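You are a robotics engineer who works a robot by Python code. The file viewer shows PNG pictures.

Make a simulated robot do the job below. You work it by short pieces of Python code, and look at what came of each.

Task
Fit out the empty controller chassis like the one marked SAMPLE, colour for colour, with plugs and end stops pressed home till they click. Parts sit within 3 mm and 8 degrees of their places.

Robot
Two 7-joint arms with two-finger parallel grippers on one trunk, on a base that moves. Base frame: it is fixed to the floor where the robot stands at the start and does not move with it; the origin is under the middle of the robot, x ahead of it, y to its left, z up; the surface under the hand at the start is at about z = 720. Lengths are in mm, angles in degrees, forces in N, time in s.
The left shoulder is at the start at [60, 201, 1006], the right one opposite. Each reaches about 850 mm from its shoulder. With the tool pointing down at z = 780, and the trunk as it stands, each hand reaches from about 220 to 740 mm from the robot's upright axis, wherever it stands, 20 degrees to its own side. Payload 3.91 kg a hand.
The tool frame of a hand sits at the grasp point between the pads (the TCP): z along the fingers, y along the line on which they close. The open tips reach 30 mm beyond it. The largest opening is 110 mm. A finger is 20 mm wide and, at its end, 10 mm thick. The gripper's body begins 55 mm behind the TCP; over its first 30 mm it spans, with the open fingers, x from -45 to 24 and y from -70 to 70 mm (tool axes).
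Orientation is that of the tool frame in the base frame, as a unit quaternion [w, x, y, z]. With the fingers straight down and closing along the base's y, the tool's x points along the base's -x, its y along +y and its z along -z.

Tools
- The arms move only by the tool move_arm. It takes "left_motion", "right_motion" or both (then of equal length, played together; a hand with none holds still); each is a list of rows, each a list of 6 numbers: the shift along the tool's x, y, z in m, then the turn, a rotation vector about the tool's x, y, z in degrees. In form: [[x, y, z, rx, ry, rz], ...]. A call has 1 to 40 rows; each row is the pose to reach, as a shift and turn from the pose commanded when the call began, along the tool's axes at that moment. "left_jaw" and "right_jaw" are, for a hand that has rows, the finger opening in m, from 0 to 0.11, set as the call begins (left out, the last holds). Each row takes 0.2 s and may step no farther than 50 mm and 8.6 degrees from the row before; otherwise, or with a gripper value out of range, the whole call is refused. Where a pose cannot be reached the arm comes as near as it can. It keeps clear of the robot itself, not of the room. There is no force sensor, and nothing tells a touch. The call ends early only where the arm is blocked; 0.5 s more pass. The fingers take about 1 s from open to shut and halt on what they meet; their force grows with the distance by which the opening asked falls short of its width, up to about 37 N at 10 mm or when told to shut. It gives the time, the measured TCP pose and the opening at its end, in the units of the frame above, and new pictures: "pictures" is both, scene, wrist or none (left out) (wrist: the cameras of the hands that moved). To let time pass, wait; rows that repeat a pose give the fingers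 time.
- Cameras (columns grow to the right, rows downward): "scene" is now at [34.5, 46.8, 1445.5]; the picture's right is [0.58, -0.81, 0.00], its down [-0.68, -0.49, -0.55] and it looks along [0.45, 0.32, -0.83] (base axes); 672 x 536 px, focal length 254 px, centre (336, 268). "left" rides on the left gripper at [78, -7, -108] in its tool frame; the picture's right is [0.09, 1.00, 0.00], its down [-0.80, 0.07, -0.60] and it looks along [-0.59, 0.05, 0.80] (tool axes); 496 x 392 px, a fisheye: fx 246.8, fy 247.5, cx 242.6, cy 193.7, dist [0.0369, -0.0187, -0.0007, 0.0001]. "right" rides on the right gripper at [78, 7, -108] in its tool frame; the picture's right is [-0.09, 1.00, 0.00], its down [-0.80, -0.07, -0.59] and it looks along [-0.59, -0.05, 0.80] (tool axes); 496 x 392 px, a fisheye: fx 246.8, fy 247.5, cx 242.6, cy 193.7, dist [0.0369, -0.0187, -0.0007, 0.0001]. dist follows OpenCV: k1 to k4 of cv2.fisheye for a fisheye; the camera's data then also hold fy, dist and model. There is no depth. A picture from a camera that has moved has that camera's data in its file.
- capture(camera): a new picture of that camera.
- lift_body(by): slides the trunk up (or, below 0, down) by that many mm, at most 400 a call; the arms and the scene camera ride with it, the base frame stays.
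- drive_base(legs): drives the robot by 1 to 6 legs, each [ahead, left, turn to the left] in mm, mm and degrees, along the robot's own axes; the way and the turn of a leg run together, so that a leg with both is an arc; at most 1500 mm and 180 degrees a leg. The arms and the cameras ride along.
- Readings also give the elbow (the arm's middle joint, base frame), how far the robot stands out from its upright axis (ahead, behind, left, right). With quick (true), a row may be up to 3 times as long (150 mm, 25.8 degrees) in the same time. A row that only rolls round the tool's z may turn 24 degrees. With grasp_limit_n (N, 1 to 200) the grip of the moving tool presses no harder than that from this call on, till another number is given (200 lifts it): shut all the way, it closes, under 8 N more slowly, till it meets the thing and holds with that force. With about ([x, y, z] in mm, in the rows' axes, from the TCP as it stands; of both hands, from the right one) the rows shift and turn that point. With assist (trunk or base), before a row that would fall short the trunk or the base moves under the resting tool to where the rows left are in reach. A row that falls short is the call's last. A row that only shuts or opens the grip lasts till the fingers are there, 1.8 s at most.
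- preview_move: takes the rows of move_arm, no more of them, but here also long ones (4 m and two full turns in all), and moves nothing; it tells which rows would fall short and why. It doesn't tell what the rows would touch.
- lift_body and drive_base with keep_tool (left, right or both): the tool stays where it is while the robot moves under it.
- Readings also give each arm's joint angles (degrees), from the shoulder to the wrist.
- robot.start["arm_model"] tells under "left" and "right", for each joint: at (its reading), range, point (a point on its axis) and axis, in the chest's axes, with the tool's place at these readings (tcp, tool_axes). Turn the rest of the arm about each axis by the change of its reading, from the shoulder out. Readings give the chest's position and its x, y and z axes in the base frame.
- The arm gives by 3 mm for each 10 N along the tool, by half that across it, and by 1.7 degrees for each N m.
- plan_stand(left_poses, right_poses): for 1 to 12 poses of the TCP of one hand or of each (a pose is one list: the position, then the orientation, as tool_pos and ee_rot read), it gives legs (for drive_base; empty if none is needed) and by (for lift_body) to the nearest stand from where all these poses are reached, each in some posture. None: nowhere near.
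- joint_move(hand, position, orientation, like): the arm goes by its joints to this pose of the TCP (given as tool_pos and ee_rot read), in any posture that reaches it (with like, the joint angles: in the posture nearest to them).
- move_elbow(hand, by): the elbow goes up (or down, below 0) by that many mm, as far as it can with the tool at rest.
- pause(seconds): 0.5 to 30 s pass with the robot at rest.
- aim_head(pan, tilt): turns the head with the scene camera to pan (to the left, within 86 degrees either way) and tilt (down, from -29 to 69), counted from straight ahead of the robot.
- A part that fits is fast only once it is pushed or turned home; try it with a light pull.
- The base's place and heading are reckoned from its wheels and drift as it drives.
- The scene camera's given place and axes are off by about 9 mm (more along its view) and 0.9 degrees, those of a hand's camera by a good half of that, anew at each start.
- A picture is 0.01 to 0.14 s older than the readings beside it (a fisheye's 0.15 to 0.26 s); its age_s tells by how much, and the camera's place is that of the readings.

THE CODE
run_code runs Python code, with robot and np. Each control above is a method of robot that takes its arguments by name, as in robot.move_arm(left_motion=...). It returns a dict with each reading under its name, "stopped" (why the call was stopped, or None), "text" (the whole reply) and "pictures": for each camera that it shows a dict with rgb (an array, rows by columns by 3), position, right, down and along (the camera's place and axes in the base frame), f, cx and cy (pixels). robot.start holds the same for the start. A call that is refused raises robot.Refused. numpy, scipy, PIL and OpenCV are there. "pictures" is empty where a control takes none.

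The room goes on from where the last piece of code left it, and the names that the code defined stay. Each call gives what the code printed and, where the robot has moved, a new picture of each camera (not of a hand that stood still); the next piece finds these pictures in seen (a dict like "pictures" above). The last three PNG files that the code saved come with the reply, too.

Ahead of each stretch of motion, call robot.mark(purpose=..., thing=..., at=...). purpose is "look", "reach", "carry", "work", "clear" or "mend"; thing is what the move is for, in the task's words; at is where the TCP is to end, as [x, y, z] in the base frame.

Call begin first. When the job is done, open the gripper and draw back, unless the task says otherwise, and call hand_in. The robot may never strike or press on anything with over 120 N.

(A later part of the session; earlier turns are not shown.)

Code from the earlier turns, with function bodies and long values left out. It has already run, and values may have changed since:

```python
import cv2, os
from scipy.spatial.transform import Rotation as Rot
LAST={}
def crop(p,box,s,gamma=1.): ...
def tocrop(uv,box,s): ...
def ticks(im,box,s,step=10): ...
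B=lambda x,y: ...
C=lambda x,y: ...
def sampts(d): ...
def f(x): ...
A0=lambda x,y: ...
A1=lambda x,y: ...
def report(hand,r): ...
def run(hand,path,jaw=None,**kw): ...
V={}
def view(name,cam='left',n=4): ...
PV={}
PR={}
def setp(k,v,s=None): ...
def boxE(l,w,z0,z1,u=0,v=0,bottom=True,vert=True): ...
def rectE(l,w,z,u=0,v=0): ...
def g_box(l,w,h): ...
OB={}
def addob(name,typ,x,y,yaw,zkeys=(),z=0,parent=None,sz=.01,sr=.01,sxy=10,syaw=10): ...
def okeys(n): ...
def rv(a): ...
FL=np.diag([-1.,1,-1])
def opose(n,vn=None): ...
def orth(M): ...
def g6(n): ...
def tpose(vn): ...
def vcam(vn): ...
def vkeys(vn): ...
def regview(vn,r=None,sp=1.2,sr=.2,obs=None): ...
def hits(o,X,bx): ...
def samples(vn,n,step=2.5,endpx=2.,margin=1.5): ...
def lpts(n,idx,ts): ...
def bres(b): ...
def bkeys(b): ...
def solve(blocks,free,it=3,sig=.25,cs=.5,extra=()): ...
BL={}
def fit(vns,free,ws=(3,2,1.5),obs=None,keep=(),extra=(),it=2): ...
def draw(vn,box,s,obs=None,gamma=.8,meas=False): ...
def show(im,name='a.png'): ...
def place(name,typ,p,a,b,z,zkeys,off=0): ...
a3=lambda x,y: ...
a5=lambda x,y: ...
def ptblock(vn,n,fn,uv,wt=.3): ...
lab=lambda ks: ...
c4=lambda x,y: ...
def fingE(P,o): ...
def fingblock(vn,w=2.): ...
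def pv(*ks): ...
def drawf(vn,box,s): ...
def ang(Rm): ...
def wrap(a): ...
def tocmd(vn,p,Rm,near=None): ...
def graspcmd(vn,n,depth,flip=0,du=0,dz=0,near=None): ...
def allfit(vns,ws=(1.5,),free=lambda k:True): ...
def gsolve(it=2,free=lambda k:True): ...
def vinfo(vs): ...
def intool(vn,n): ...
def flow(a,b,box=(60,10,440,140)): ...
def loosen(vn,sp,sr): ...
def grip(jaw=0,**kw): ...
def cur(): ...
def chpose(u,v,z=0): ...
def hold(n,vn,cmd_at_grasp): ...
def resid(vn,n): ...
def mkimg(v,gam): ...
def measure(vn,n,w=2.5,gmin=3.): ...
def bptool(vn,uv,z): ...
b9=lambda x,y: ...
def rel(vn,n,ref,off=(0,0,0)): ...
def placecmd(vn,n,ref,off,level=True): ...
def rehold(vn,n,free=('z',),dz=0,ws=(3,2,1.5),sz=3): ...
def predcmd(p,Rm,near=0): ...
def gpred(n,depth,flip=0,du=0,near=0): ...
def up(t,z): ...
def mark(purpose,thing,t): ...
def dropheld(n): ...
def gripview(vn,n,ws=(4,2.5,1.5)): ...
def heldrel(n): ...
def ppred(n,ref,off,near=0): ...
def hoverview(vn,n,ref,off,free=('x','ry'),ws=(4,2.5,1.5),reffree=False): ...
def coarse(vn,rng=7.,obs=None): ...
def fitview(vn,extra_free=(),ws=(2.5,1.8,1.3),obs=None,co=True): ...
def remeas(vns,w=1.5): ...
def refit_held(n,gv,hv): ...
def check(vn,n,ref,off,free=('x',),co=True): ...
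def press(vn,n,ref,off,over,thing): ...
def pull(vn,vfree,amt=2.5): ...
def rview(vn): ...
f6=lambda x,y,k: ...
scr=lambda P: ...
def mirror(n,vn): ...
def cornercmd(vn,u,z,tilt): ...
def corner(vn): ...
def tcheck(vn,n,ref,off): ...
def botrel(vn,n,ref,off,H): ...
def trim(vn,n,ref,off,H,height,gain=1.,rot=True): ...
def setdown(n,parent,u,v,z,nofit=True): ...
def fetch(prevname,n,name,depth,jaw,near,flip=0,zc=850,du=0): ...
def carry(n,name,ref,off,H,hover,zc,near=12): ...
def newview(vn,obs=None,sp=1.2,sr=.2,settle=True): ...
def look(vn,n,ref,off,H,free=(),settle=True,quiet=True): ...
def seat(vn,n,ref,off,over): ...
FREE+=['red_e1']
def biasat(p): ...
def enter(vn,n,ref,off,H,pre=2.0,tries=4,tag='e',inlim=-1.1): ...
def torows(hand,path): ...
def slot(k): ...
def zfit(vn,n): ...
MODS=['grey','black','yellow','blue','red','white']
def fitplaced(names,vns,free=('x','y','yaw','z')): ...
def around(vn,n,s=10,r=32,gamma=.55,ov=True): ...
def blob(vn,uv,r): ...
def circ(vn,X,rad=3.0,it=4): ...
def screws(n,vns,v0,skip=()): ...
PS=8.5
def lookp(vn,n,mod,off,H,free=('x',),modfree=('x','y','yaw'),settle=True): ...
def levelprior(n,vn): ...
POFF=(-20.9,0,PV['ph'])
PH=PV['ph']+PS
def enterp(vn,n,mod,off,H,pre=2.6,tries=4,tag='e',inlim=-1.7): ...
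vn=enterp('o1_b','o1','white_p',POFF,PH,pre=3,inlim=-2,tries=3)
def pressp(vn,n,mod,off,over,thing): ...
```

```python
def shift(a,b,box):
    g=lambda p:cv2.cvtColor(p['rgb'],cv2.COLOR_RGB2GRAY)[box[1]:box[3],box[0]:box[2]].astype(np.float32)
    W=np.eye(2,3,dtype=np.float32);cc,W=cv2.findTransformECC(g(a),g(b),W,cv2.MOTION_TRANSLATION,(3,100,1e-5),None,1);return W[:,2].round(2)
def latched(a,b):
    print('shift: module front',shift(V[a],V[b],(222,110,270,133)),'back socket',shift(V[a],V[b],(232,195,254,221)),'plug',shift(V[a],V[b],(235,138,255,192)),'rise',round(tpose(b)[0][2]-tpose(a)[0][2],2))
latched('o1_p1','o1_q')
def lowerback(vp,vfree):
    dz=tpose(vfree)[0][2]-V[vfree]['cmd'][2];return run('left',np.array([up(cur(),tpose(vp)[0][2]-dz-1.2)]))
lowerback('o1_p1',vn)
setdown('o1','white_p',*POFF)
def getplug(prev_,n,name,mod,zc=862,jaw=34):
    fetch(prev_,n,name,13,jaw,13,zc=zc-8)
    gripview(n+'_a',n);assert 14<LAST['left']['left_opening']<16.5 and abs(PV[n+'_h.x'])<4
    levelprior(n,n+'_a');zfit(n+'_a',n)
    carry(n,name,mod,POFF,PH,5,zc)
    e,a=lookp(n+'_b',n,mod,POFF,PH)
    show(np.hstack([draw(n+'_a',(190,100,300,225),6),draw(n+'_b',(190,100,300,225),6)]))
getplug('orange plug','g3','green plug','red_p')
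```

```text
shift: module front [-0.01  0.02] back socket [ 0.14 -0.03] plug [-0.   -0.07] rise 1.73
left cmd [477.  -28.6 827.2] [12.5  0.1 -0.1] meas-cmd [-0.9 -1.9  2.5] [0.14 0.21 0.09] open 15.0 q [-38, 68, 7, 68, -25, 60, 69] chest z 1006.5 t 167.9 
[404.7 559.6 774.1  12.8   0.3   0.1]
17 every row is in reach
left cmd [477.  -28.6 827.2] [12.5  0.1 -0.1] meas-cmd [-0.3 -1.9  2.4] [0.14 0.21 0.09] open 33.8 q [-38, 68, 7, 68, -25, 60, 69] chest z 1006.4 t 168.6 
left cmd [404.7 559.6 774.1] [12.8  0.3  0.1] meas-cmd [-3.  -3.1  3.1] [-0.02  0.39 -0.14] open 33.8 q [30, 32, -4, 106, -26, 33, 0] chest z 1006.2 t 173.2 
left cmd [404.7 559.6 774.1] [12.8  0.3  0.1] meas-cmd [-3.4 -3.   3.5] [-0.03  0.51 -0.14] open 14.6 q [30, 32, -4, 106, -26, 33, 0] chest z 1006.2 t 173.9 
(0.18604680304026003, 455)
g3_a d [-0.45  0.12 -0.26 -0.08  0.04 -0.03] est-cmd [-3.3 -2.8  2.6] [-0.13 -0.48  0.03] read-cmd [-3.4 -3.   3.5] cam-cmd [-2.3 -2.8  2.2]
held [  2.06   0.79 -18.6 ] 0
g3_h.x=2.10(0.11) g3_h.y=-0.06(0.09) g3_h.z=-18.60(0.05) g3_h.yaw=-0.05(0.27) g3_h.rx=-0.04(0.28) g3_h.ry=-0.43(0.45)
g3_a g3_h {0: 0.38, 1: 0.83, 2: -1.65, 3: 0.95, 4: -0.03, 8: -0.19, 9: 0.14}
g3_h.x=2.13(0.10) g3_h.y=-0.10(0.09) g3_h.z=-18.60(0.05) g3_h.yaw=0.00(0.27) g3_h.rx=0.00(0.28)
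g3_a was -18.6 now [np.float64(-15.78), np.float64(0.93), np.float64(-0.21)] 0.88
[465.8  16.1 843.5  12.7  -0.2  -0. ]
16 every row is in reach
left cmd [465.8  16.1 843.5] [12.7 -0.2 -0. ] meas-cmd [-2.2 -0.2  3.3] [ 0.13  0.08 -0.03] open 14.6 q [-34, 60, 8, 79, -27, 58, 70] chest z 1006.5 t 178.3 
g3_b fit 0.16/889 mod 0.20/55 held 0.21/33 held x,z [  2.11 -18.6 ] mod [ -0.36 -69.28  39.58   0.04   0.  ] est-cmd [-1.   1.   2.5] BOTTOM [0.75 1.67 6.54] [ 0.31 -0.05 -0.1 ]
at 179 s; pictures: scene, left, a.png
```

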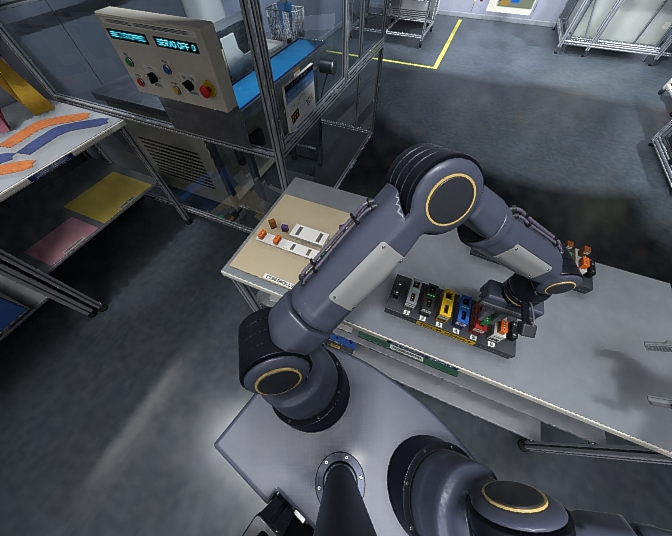

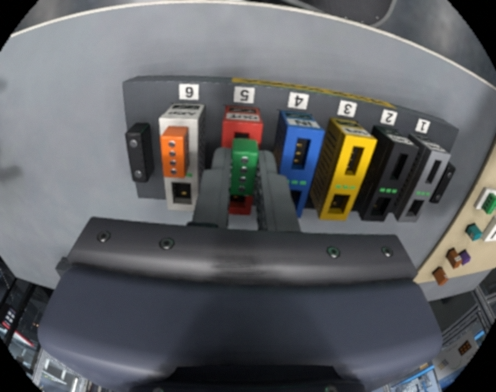

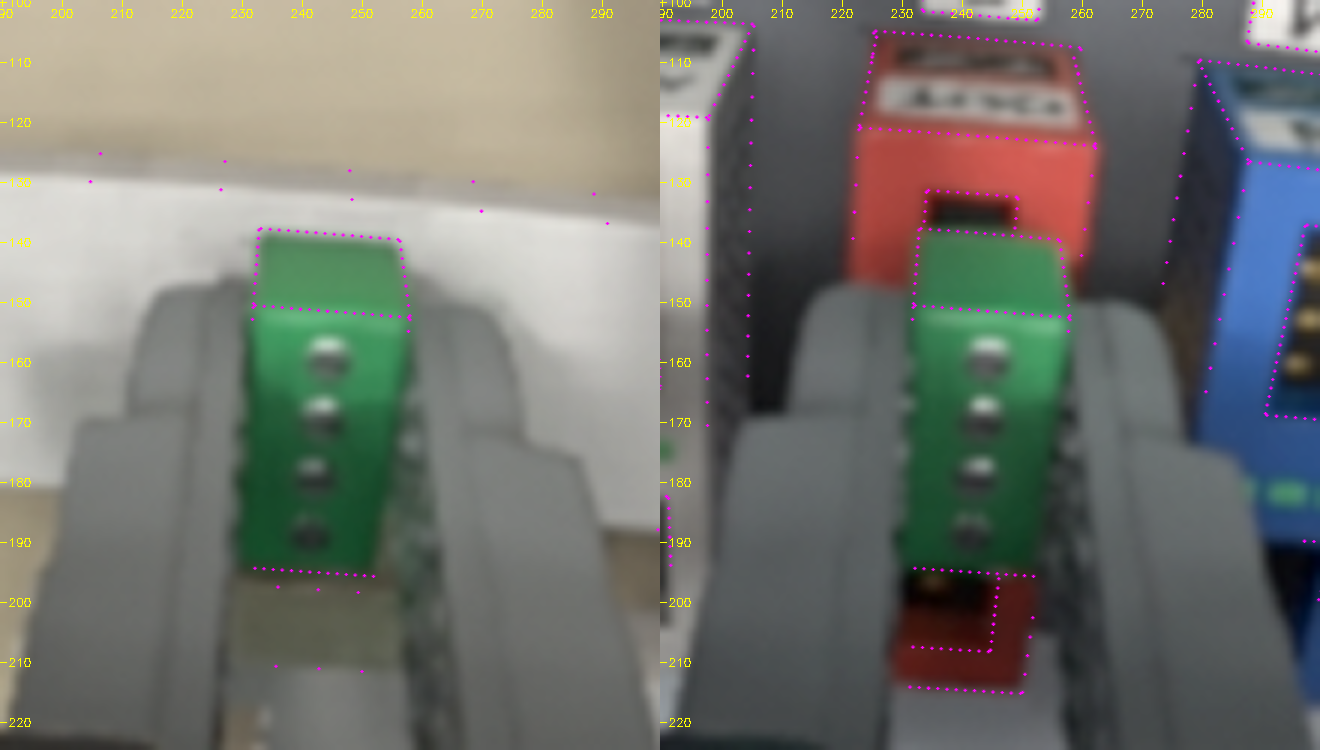

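```python
def putplug(n,name,mod,vn=None):
    vn=vn or enterp(n+'_b',n,mod,POFF,PH,pre=3,inlim=-2,tries=4)
    if not vn: return False
    pressp(vn,n,mod,POFF,11,name)
    e,a=lookp(n+'_p1',n,mod,POFF,PH,free=(),modfree=('x','y'))
    if e[2]>-7: print('not home');return False
    pull(n+'_p1',vn,2.6)
    lookp(n+'_q',n,mod,POFF,PH,free=(),modfree=())
    latched(n+'_p1',n+'_q')
    show(np.hstack([crop(V[v],(205,90,285,225),6,gamma=.7) for v in(n+'_p1',n+'_q')]))
    return vn
vn=putplug('g3','green plug','red_p')
```

```text
trim [-0.28 -1.36 -9.54  0.    0.    0.  ]
left cmd [465.6  14.7 834. ] [12.7 -0.2 -0. ] meas-cmd [-1.6 -0.1  3. ] [ 0.26 -0.02  0.08] open 14.6 q [-34, 61, 8, 79, -27, 57, 70] chest z 1006.5 t 179.5 
g3_e0 fit 0.17/850 mod 0.24/38 held 0.28/34 held x,z [  2.03 -18.6 ] mod [ -0.46 -69.37  39.58  -0.11   0.  ] est-cmd [-0.7  0.3  2.3] BOTTOM [ 0.32 -0.23 -3.2 ] [ 0.31 -0.04  0.04]
left cmd [465.4  14.9 817.7] [12.7 -0.2 -0. ] meas-cmd [-1.4 -1.4 14.3] [ 0.28 -0.25 -0.03] open 14.6 q [-34, 62, 7, 78, -27, 56, 70] chest z 1005.4 t 181.1 
g3_p1 fit 0.17/838 mod 0.24/43 held 0.20/34 held x,z [  2.03 -18.6 ] mod [ -0.69 -69.71  39.58  -0.11   0.  ] est-cmd [-0.9 -0.1 13.5] BOTTOM [ 0.24  0.1  -8.32] [ 0.49 -0.21  0.1 ]
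left cmd [465.4  14.9 831.4] [12.7 -0.2 -0. ] meas-cmd [-1.3 -1.2  1. ] [ 0.03 -0.05  0.08] open 14.6 q [-34, 62, 7, 79, -27, 56, 70] chest z 1006.2 t 182.3 
g3_q fit 0.18/837 mod 0.23/44 held 0.18/34 held x,z [  2.03 -18.6 ] mod [ -0.69 -69.71  39.58  -0.11   0.  ] est-cmd [-0.9  0.2  0.2] BOTTOM [ 0.22  0.23 -7.87] [ 0.23 -0.03  0.08]
shift: module front [-0.04  0.02] back socket [-0.31  0.02] plug [0.03 0.03] rise 0.46
at 183 s; pictures: scene, left, a.png
```

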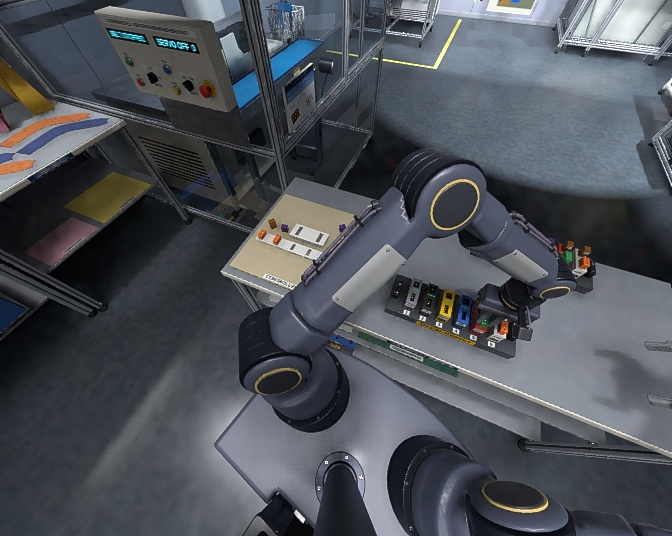

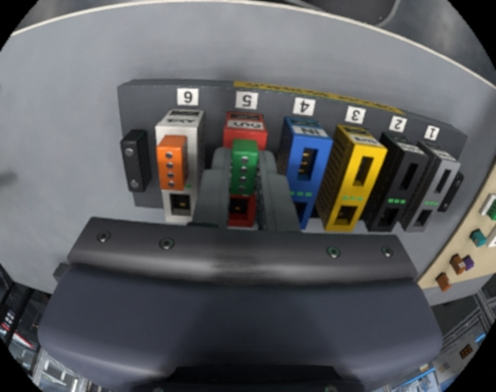

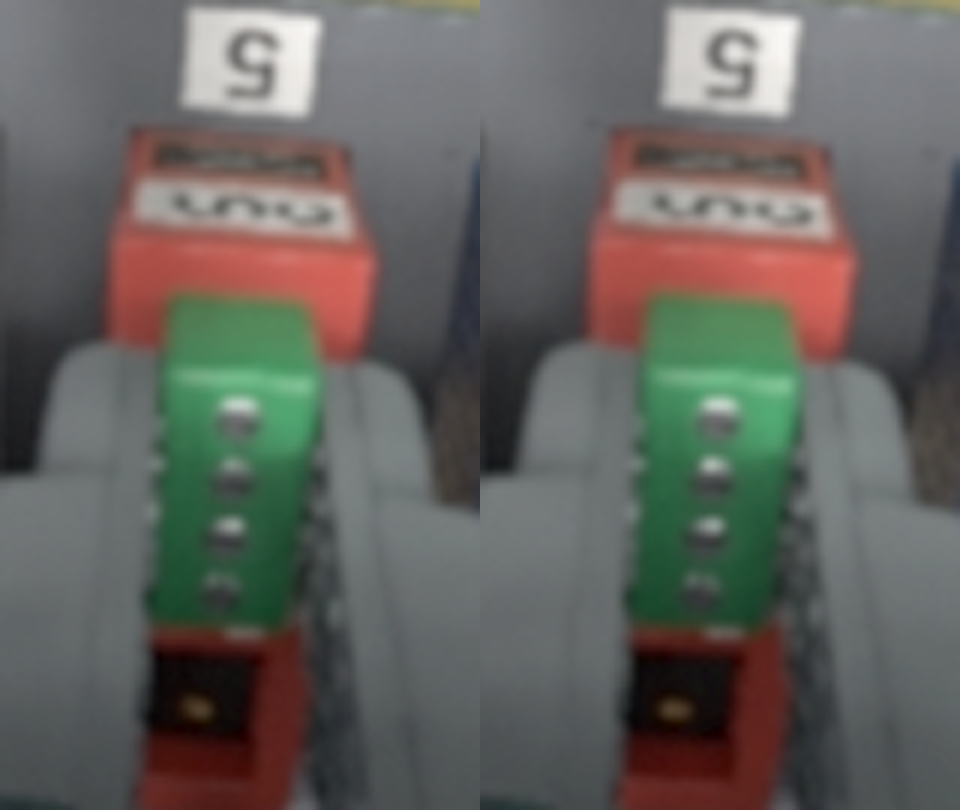

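```python
run('left',np.array([cur()+[0,0,2,0,0,0]]))
lookp('g3_q2','g3','red_p',POFF,PH,free=(),modfree=());latched('g3_p1','g3_q2')
```

```text
left cmd [465.4  14.9 833.4] [12.7 -0.2 -0. ] meas-cmd [-2.7 -0.6  0.2] [ 0.04 -0.16  0.08] open 14.6 q [-34, 61, 8, 79, -27, 56, 70] chest z 1006.7 t 183.3 
g3_q2 fit 0.16/848 mod 1.07/45 held 0.19/34 held x,z [  2.03 -18.6 ] mod [ -0.69 -69.71  39.58  -0.11   0.  ] est-cmd [-1.   0.3  0. ] BOTTOM [ 0.16  0.28 -6.  ] [ 0.19 -0.12  0.08]
shift: module front [-0.01  0.  ] back socket [-0.2   0.01] plug [0.09 0.05] rise 2.33
at 184 s; pictures: scene
```

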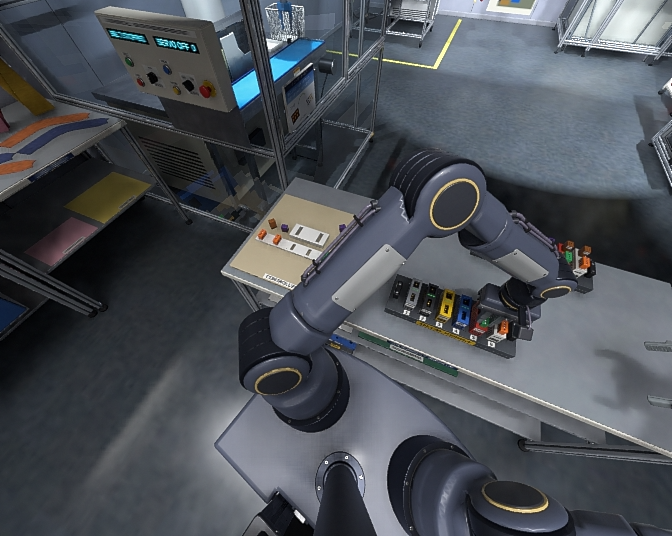

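```python
def putplug(n,name,mod,vn=None):
    vn=vn or enterp(n+'_b',n,mod,POFF,PH,pre=3,inlim=-2,tries=4)
    if not vn: return False
    pressp(vn,n,mod,POFF,11,name)
    e,a=lookp(n+'_p1',n,mod,POFF,PH,free=(),modfree=('x','y'))
    if e[2]>-7: print('not home');return False
    pull(n+'_p1',vn,4)
    lookp(n+'_q',n,mod,POFF,PH,free=(),modfree=())
    latched(n+'_p1',n+'_q')
    show(np.hstack([crop(V[v],(205,90,285,225),4,gamma=.7) for v in(n+'_b',n+'_p1',n+'_q')]))
    return vn
lowerback('g3_p1',vn);setdown('g3','red_p',*POFF)
getplug('green plug','g2','green plug','blue_p')
```

```text
left cmd [465.4  14.9 827.6] [12.7 -0.2 -0. ] meas-cmd [-2.8 -0.5  4.5] [ 0.04 -0.16  0.08] open 14.6 q [-34, 62, 7, 79, -27, 56, 70] chest z 1004.6 t 184.3 
[418.5 501.5 773.6  13.    0.4  -0. ]
15 every row is in reach
left cmd [465.4  14.9 827.6] [12.7 -0.2 -0. ] meas-cmd [-1.9 -0.7  1.8] [-0.14  0.39  0.08] open 33.6 q [-34, 62, 8, 79, -27, 56, 70] chest z 1004.5 t 185.3 
left cmd [418.5 501.5 773.6] [13.   0.4 -0. ] meas-cmd [-3.3 -1.3  2.5] [ 0.21 -0.05  0.18] open 33.6 q [22, 33, -5, 110, -30, 31, 12] chest z 1006.0 t 189.3 
left cmd [418.5 501.5 773.6] [13.   0.4 -0. ] meas-cmd [-3.3 -2.3  3. ] [-0.03  0.04 -0.06] open 14.8 q [22, 33, -5, 110, -30, 31, 12] chest z 1006.0 t 190.1 
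(0.26016529555263623, 416)
g2_a d [-0.17 -0.09 -0.74 -0.06  0.13 -0.01] est-cmd [-3.1 -1.6  2. ] [ 0.03 -0.21  0.02] read-cmd [-3.3 -2.3  3. ] cam-cmd [-2.6 -0.7  2.5]
held [  0.85  -0.76 -17.53] 0
g2_h.x=0.79(0.09) g2_h.y=-0.04(0.09) g2_h.z=-17.53(0.05) g2_h.yaw=-0.05(0.26) g2_h.rx=-0.01(0.28) g2_h.ry=-0.14(0.40)
g2_a g2_h {0: -0.0, 1: 0.83, 2: 0.03, 3: -1.05, 4: -0.05, 8: -0.22, 9: 0.29}
g2_h.x=0.81(0.08) g2_h.y=-0.10(0.09) g2_h.z=-17.53(0.05) g2_h.yaw=0.00(0.26) g2_h.rx=0.00(0.28)
g2_a was -17.53 now [np.float64(-17.75), np.float64(0.9), np.float64(-0.04)] 0.71
[456.4  60.7 842.   12.7   0.3  -0. ]
14 every row is in reach
left cmd [456.4  60.7 842. ] [12.7  0.3 -0. ] meas-cmd [-2.  -2.6  3.1] [-0.27  0.24 -0.08] open 14.8 q [-32, 55, 7, 88, -27, 53, 68] chest z 1004.7 t 193.3 
g2_b fit 0.19/900 mod 0.19/53 held 0.24/36 held x,z [  0.79 -17.53] mod [ -0.42 -23.53  39.67  -0.05   0.  ] est-cmd [-1.1 -3.1  3.1] BOTTOM [-1.01 -2.75  6.57] [-0.09  0.3   0.02]
at 194 s; pictures: scene, left, a.png
```

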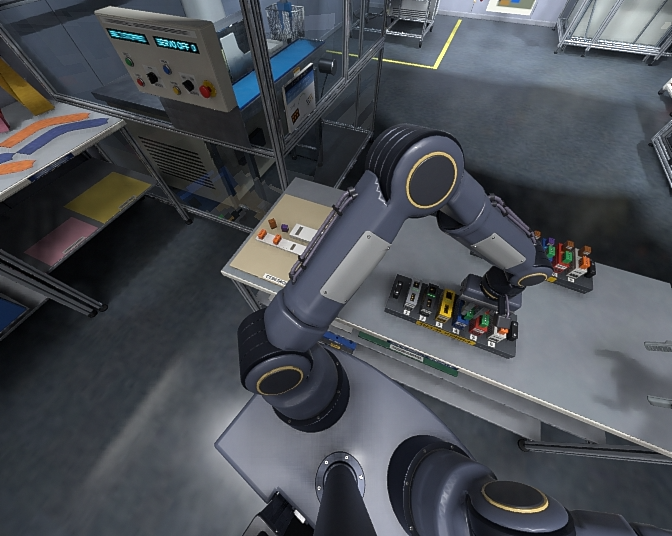

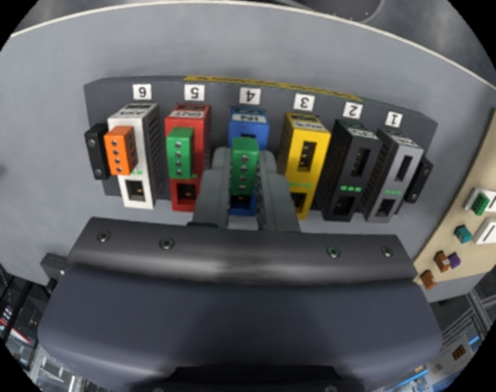

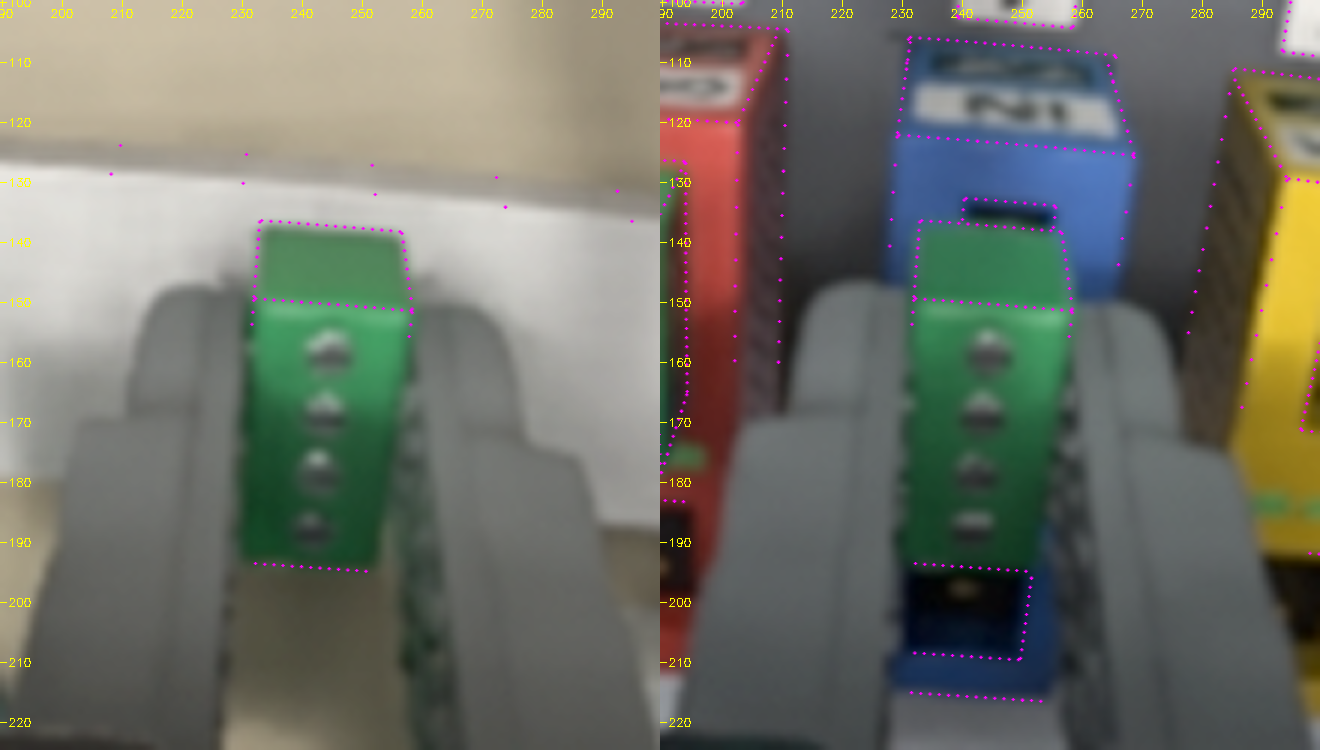

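```python
vn=putplug('g2','green plug','blue_p')
```

```text
trim [ 0.33  2.12 -9.57  0.    0.    0.  ]
left cmd [456.8  62.8 832.4] [12.7  0.3 -0. ] meas-cmd [-2.3 -1.5  0.9] [-0.28  0.35 -0.08] open 14.8 q [-31, 56, 6, 88, -28, 51, 68] chest z 1004.7 t 194.7 
g2_e0 fit 0.19/898 mod 0.97/46 held 0.23/36 held x,z [  0.77 -17.53] mod [ -0.83 -22.87  39.67   0.01   0.  ] est-cmd [-0.1 -1.   1.6] BOTTOM [ 1.61  0.36 -4.5 ] [-0.11  0.39 -0.06]
left cmd [455.9  62.4 817.4] [12.7  0.3 -0. ] meas-cmd [-0.7 -2.9 13.9] [-0.01 -0.08  0.14] open 14.8 q [-31, 56, 6, 88, -28, 51, 69] chest z 1006.0 t 196.1 
g2_p1 fit 0.20/883 mod 0.49/45 held 0.21/36 held x,z [  0.77 -17.53] mod [ -1.73 -23.35  39.67   0.01   0.  ] est-cmd [ 0.3 -1.8 12.4] BOTTOM [ 2.02 -0.02 -8.67] [0.12 0.04 0.06]
left cmd [455.9  62.4 832.3] [12.7  0.3 -0. ] meas-cmd [-0.7 -2.2  1.1] [-0.02  0.04  0.14] open 14.8 q [-32, 56, 6, 88, -28, 51, 69] chest z 1005.2 t 197.4 
g2_q fit 0.19/876 mod 0.38/38 held 0.22/36 held x,z [  0.77 -17.53] mod [ -1.73 -23.35  39.67   0.01   0.  ] est-cmd [-0.4 -2.2  1.6] BOTTOM [ 1.25 -0.24 -4.69] [0.17 0.04 0.02]
shift: module front [-0.04  0.01] back socket [-0.22  0.2 ] plug [-0.02 -0.  ] rise 3.98
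at 198 s; pictures: scene, left, a.png
```

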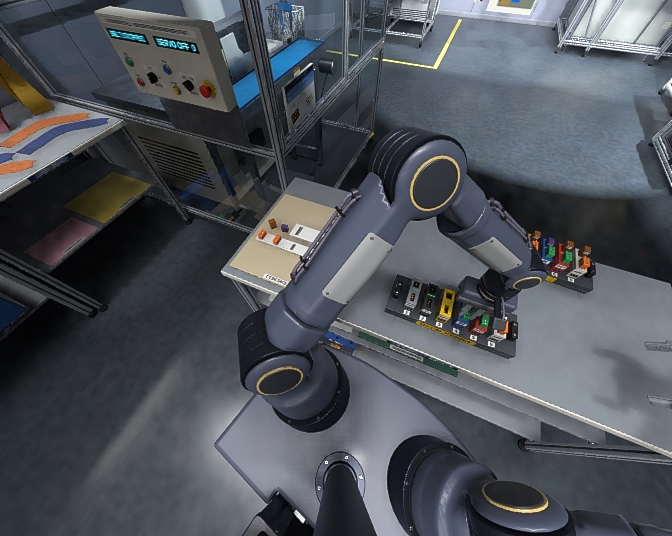

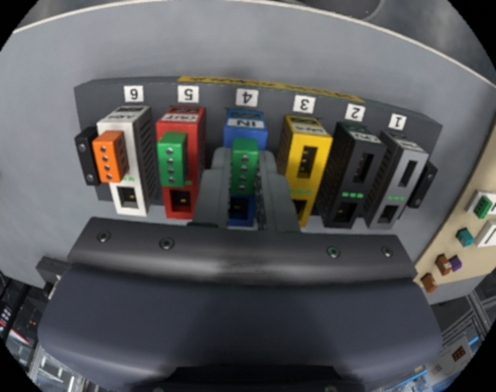

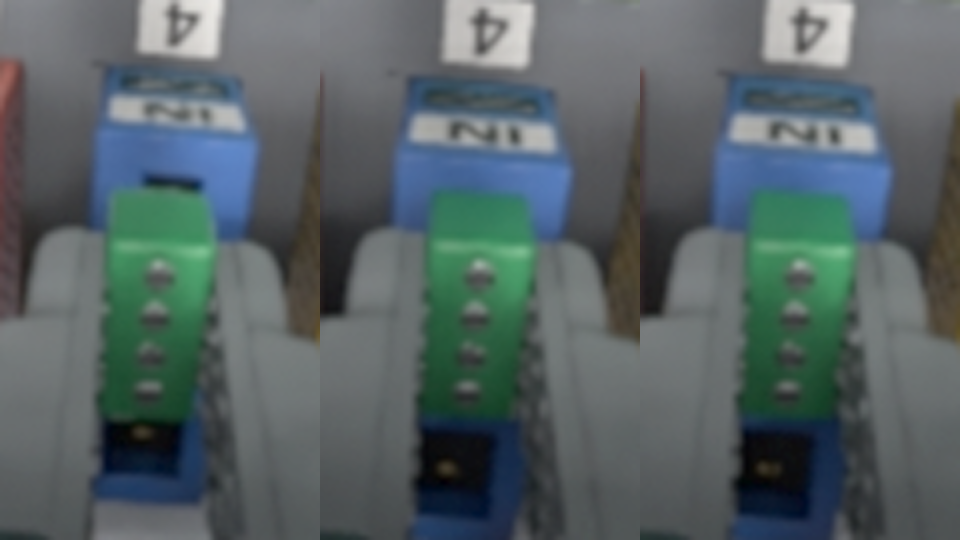

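```python
lowerback('g2_p1',vn);setdown('g2','blue_p',*POFF);PV['blue_p.x']=0;OB['blue_p']['nofit']=True
getplug('green plug','o2','orange plug','yellow_p')
```

```text
left cmd [455.9  62.4 827.1] [12.7  0.3 -0. ] meas-cmd [-1.3 -2.3  3.5] [ 0.11 -0.06  0.14] open 14.8 q [-32, 56, 6, 88, -28, 51, 69] chest z 1005.5 t 198.5 
[378.6 676.  773.7  12.9   0.3   0.1]
18 every row is in reach
left cmd [455.9  62.4 827.1] [12.7  0.3 -0. ] meas-cmd [-2.  -3.6  2.5] [ 0.11 -0.06  0.14] open 34.0 q [-32, 56, 6, 89, -28, 51, 69] chest z 1005.4 t 200.0 
left cmd [378.6 676.  773.7] [12.9  0.3  0.1] meas-cmd [-2.3  0.8  2.6] [-0.04 -0.1  -0.09] open 34.0 q [46, 35, -3, 92, -18, 40, -23] chest z 1005.2 t 204.7 
left cmd [378.6 676.  773.7] [12.9  0.3  0.1] meas-cmd [-1.9 -0.5  2.2] [-0.05  0.01 -0.09] open 15.0 q [46, 35, -3, 92, -18, 40, -23] chest z 1005.2 t 205.5 
(0.20776325479772478, 328)
o2_a d [-0.56 -0.35 -0.02  0.02  0.17  0.01] est-cmd [-2.2 -0.7  2.2] [-0.1 -0.2 -0. ] read-cmd [-1.9 -0.5  2.2] cam-cmd [-1.4 -0.2  2.3]
held [  0.17  -0.63 -17.85] 0
o2_h.x=0.27(0.10) o2_h.y=-0.15(0.08) o2_h.z=-17.85(0.05) o2_h.yaw=0.08(0.26) o2_h.rx=-0.06(0.27) o2_h.ry=-0.52(0.43)
o2_a o2_h {0: 0.04, 1: 0.52, 2: 0.12, 3: -0.52, 4: -0.04, 8: -0.06, 9: -0.01}
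o2_h.x=0.35(0.09) o2_h.y=-0.10(0.08) o2_h.z=-17.85(0.05) o2_h.yaw=0.00(0.26) o2_h.rx=0.00(0.27)
o2_a was -17.85 now [np.float64(-18.53), np.float64(0.57), np.float64(-0.1)] 0.69
[447.5 106.2 842.1  12.9   0.3   0. ]
17 every row is in reach
left cmd [447.5 106.2 842.1] [12.9  0.3  0. ] meas-cmd [-3.6 -2.7  2.3] [ 0.27  0.07 -0.32] open 15.0 q [-27, 50, 7, 96, -30, 50, 68] chest z 1006.1 t 210.0 
o2_b fit 0.22/819 mod 0.25/57 held 0.29/37 held x,z [  0.23 -17.85] mod [ 0.34 22.44 39.7   0.02  0.  ] est-cmd [-1.8 -2.5  2. ] BOTTOM [-1.3  -1.33  5.24] [0.32 0.03 0.  ]
at 210 s; pictures: scene, left, a.png
```

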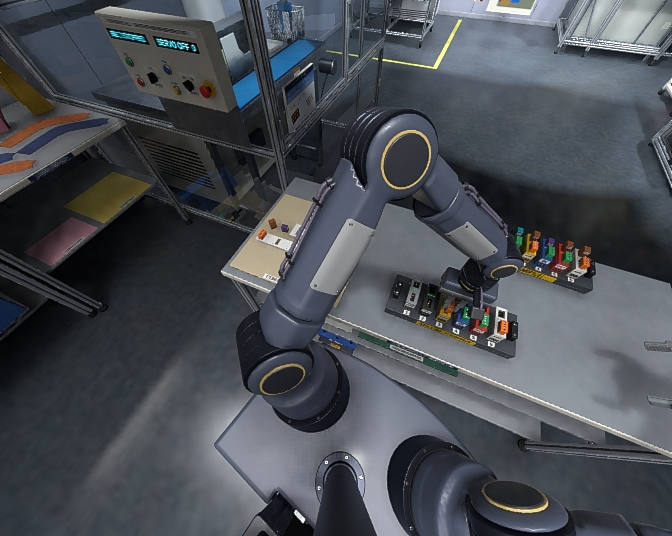

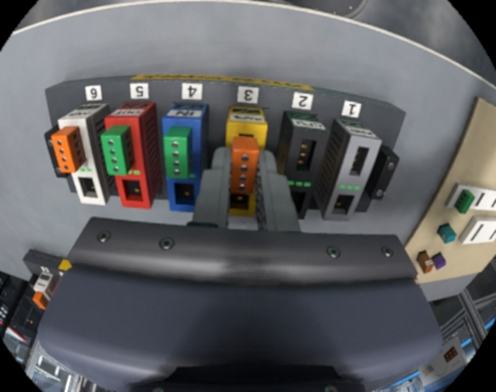

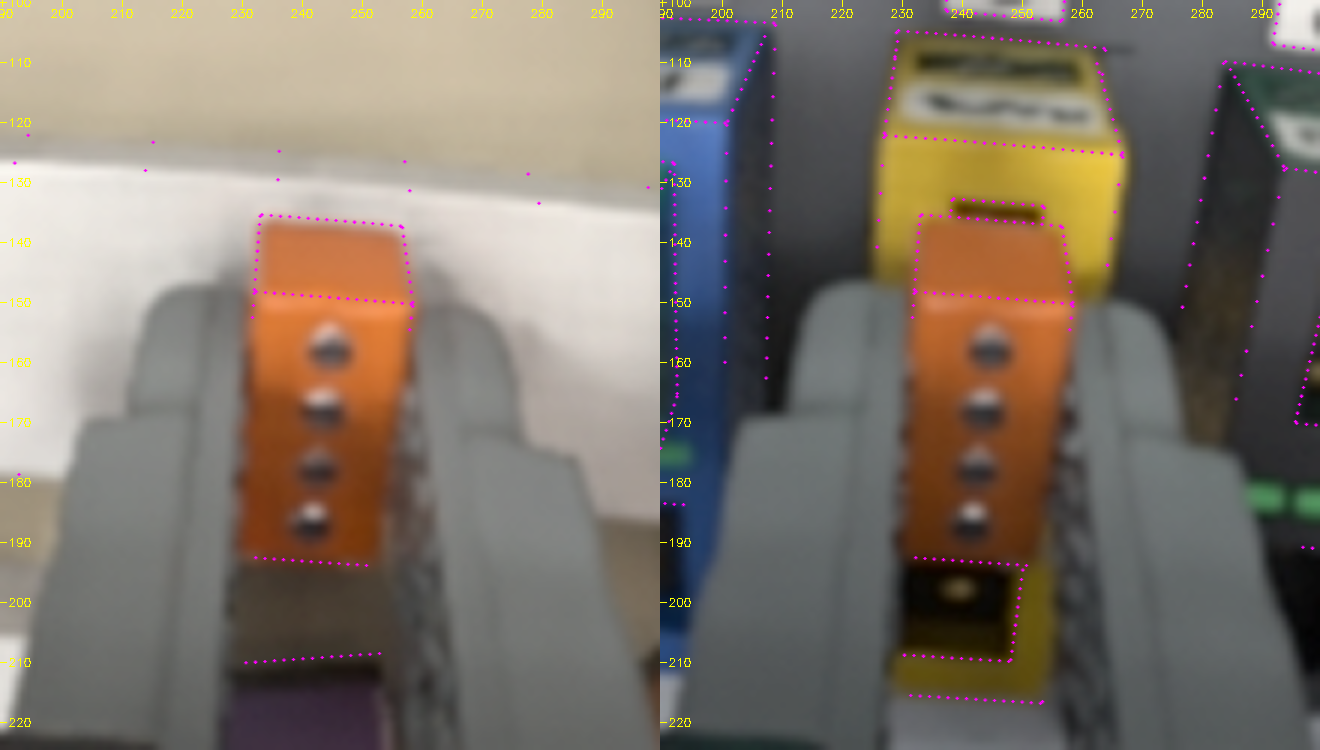

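```python
vn=putplug('o2','orange plug','yellow_p')
```

```text
trim [ 0.75  1.03 -8.24  0.    0.    0.  ]
left cmd [448.3 107.2 833.8] [12.9  0.3  0. ] meas-cmd [-3.7 -3.1  2.5] [ 0.27  0.07 -0.32] open 15.0 q [-27, 50, 7, 96, -31, 48, 68] chest z 1006.1 t 211.3 
o2_e0 fit 0.23/776 mod 0.28/45 held 0.32/34 held x,z [  0.13 -17.85] mod [ 0.23 22.34 39.7  -0.07  0.  ] est-cmd [-1.7 -1.8  1.6] BOTTOM [ 0.    0.24 -3.42] [ 0.3  -0.01  0.1 ]
left cmd [448.3 107.2 817.7] [12.9  0.3  0. ] meas-cmd [-3.  -0.9 12.6] [ 0.04  0.04 -0.32] open 15.0 q [-27, 51, 6, 96, -31, 48, 68] chest z 1006.7 t 212.7 
o2_p1 fit 0.24/783 mod 0.24/43 held 0.34/35 held x,z [  0.13 -17.85] mod [ 0.11 22.55 39.7  -0.07  0.  ] est-cmd [-1.7 -1.6 12.6] BOTTOM [ 0.19  0.12 -8.51] [ 0.24 -0.09  0.07]
left cmd [448.3 107.2 832.7] [12.9  0.3  0. ] meas-cmd [-2.2 -1.7  2.2] [ 0.09  0.63 -0.2 ] open 15.0 q [-26, 51, 7, 96, -30, 49, 67] chest z 1005.1 t 214.0 
o2_q fit 0.23/772 mod 0.50/39 held 0.38/32 held x,z [  0.13 -17.85] mod [ 0.11 22.55 39.7  -0.07  0.  ] est-cmd [-0.9 -1.2  0.6] BOTTOM [ 0.63  0.5  -5.54] [0.33 0.44 0.09]
shift: module front [-0.02 -0.05] back socket [-0.47  0.43] plug [-0.07  0.08] rise 2.97
at 214 s; pictures: scene, left, a.png
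```

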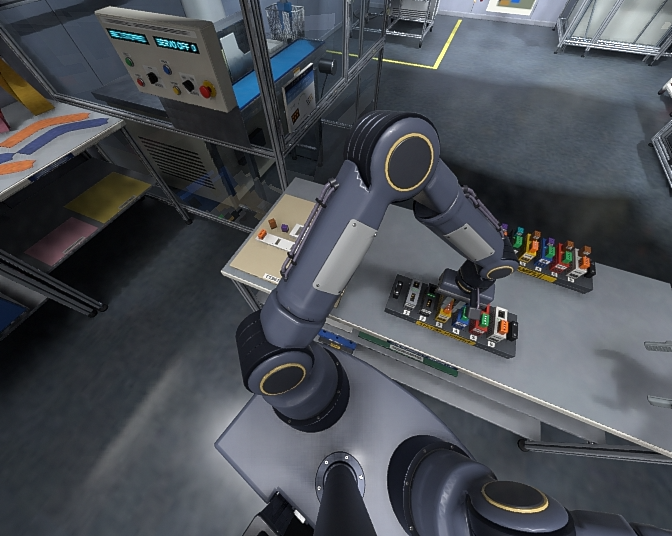

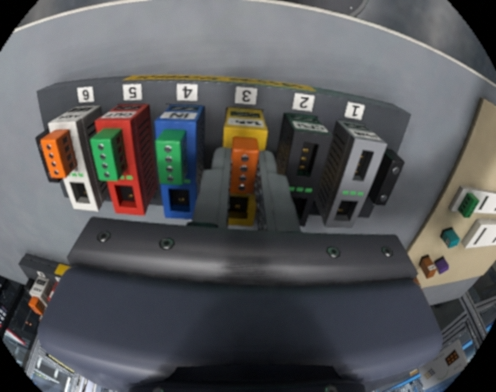

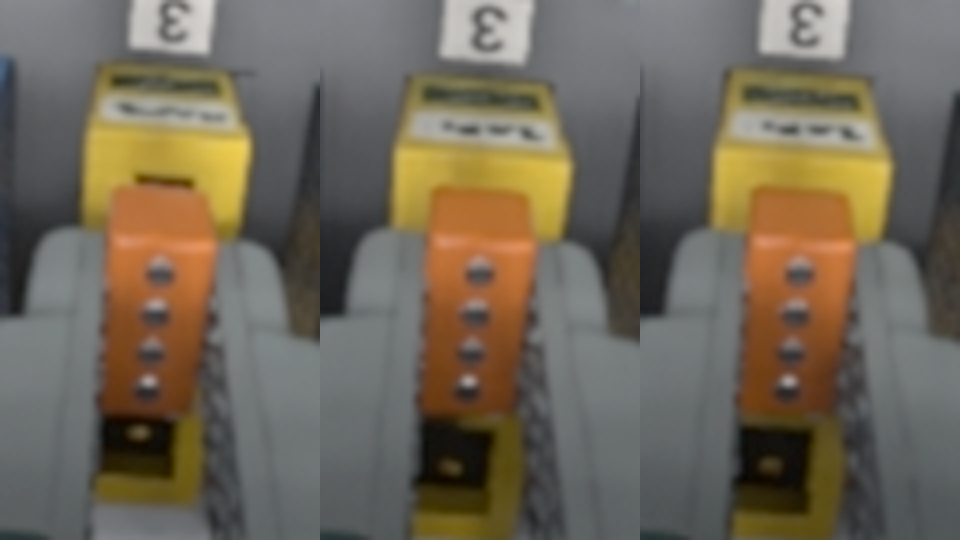

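```python
lowerback('o2_p1',vn);setdown('o2','yellow_p',*POFF)
PV['blue_p.x']=.3;PV['white_p.y']=-115.4
for m in('blue','red','white','grey'): PR[m+'_p.x']=(0,.8);PR[m+'_p.y']=(slot(MODS.index(m)+1)[1],.8)
fitplaced(['blue_p','red_p','white_p','grey_p'],['o2_b','o2_e0'],free=('x','y','yaw'))
for m in MODS: OB[m+'_p']['nofit']=False
getplug('orange plug','g1','green plug','black_p')
```

```text
left cmd [448.3 107.2 827.5] [12.9  0.3  0. ] meas-cmd [-2.6 -2.4  3.3] [ 0.13  0.29 -0.09] open 15.0 q [-27, 51, 6, 96, -30, 48, 68] chest z 1005.6 t 215.0 
blue_p.x=-0.51(0.06) blue_p.y=-23.57(0.06) blue_p.z=39.67(0.06) blue_p.yaw=-0.08(0.10)
red_p.x=-0.52(0.07) red_p.y=-69.39(0.05) red_p.z=39.58(0.05) red_p.yaw=-0.12(0.11)
white_p.x=-0.53(0.06) white_p.y=-115.04(0.07) white_p.z=39.44(0.05) white_p.yaw=-0.31(0.13)
grey_p.x=-0.30(0.05) grey_p.y=114.58(0.05) grey_p.z=39.80(0.00) grey_p.yaw=-0.05(0.10)
[431.8 442.7 773.9  12.8   0.3  -0. ]
12 every row is in reach
left cmd [448.3 107.2 827.5] [12.9  0.3  0. ] meas-cmd [-0.9 -0.4  1.1] [ 0.13  0.29 -0.09] open 34.0 q [-27, 51, 6, 96, -31, 48, 68] chest z 1006.8 t 215.8 
left cmd [431.8 442.7 773.9] [12.8  0.3 -0. ] meas-cmd [-1.9 -0.6  3.9] [ 0.16  0.39 -0.15] open 34.0 q [16, 35, -2, 111, -36, 32, 26] chest z 1006.2 t 218.7 
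left cmd [431.8 442.7 773.9] [12.8  0.3 -0. ] meas-cmd [-1.5 -3.3  4.2] [-0.14  0.01 -0.16] open 14.9 q [16, 35, -1, 111, -36, 32, 26] chest z 1006.2 t 220.4 
(0.2195047731446317, 260)
g1_a d [ 0.05  0.71 -1.08 -0.02  0.24  0.11] est-cmd [-1.2 -1.5  3.1] [ 0.   -0.3  -0.16] read-cmd [-1.5 -3.3  4.2] cam-cmd [-0.9 -1.1  4.1]
held [ -0.79   0.14 -18.9 ] 0
g1_h.x=-0.52(0.09) g1_h.y=-0.08(0.08) g1_h.z=-18.90(0.05) g1_h.yaw=-0.00(0.26) g1_h.rx=-0.03(0.27) g1_h.ry=-0.09(0.39)
g1_a g1_h {0: 0.06, 1: 0.78, 2: 0.15, 3: -1.21, 4: -0.09, 8: -0.19, 9: 0.18}
g1_h.x=-0.52(0.08) g1_h.y=-0.10(0.08) g1_h.z=-18.90(0.05) g1_h.yaw=0.00(0.26) g1_h.rx=0.00(0.27)
g1_a was -18.9 now [np.float64(-19.15), np.float64(-0.4), np.float64(-0.03)] 0.6
[437.9 151.7 843.6  12.2   0.1  -0. ]
11 every row is in reach
left cmd [437.9 151.7 843.6] [12.2  0.1 -0. ] meas-cmd [-3.1 -2.2  1.4] [ 0.12 -0.1   0.04] open 14.9 q [-22, 44, 7, 103, -32, 47, 65] chest z 1005.2 t 223.6 
g1_b fit 0.15/971 mod 0.43/45 held 0.21/36 held x,z [ -0.64 -18.9 ] mod [-0.18 68.6  40.   -0.37  0.  ] est-cmd [-1.3 -1.4  1.6] BOTTOM [-0.17 -0.26  4.93] [ 0.19 -0.09 -0.13]
at 224 s; pictures: scene, left, a.png
```

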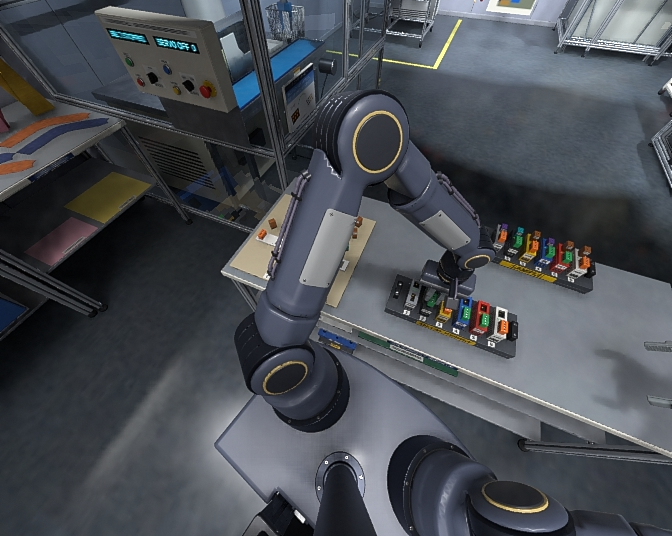

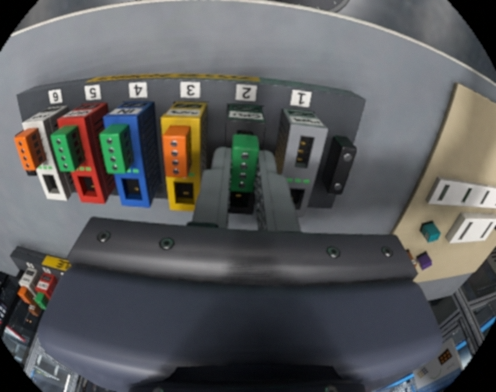

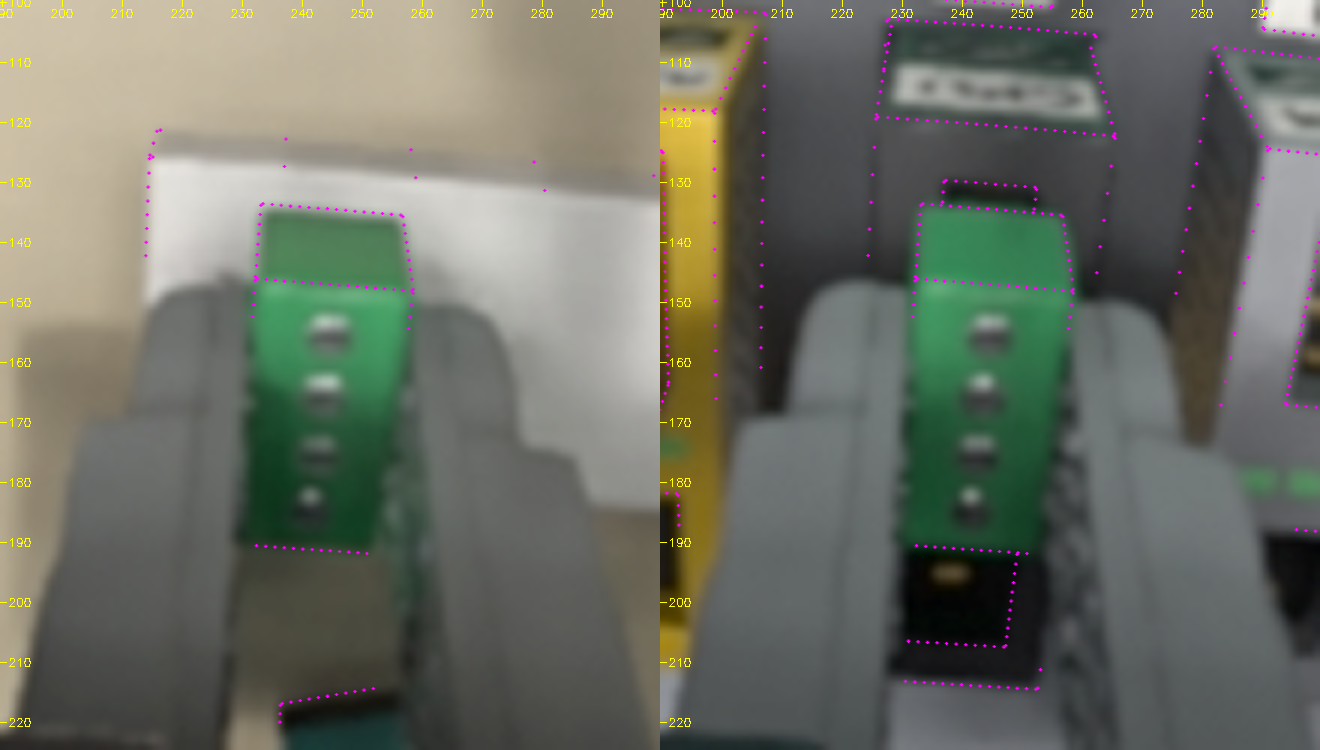

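```python
PV['black_p.z']=39.7
vn=putplug('g1','green plug','black_p')
```

```text
trim [ 0.11  0.11 -8.23  0.    0.    0.  ]
left cmd [438.  151.8 835.3] [12.2  0.1 -0. ] meas-cmd [-1.9 -0.8  0.5] [0.11 0.02 0.04] open 14.9 q [-22, 45, 7, 104, -33, 46, 66] chest z 1005.1 t 225.0 
g1_e0 fit 0.15/928 mod 0.39/34 held 0.36/36 held x,z [ -0.61 -18.9 ] mod [ 0.3  68.45 39.7   0.33  0.  ] est-cmd [-1.7 -0.6  0.9] BOTTOM [-0.75  1.08 -3.71] [ 0.17 -0.06 -0.83]
left cmd [438.5 151.4 819.5] [12.2  0.1 -0. ] meas-cmd [-1.5 -1.1 13.3] [ 0.02 -0.22  0.04] open 14.9 q [-22, 46, 6, 103, -33, 45, 66] chest z 1007.7 t 226.4 
g1_p1 fit 0.15/929 mod 0.51/31 held 0.43/36 held x,z [ -0.61 -18.9 ] mod [ 0.4  68.08 39.7   0.33  0.  ] est-cmd [-1.8 -1.  12.5] BOTTOM [-0.53  0.68 -7.84] [ 0.14 -0.15 -0.81]
left cmd [438.5 151.4 835.2] [12.2  0.1 -0. ] meas-cmd [-1.7 -0.6  0.4] [-0.34 -0.15  0.04] open 14.9 q [-22, 45, 6, 104, -32, 45, 65] chest z 1006.4 t 227.8 
g1_q fit 0.16/953 mod 0.68/30 held 0.39/36 held x,z [ -0.61 -18.9 ] mod [ 0.4  68.08 39.7   0.33  0.  ] est-cmd [-1.5  0.   1.6] BOTTOM [-0.19  1.23 -3.11] [-0.3   0.02 -0.75]
shift: module front [-0.14 -0.09] back socket [0.23 0.08] plug [0.03 0.04] rise 4.72
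at 228 s; pictures: scene, left, a.png
```

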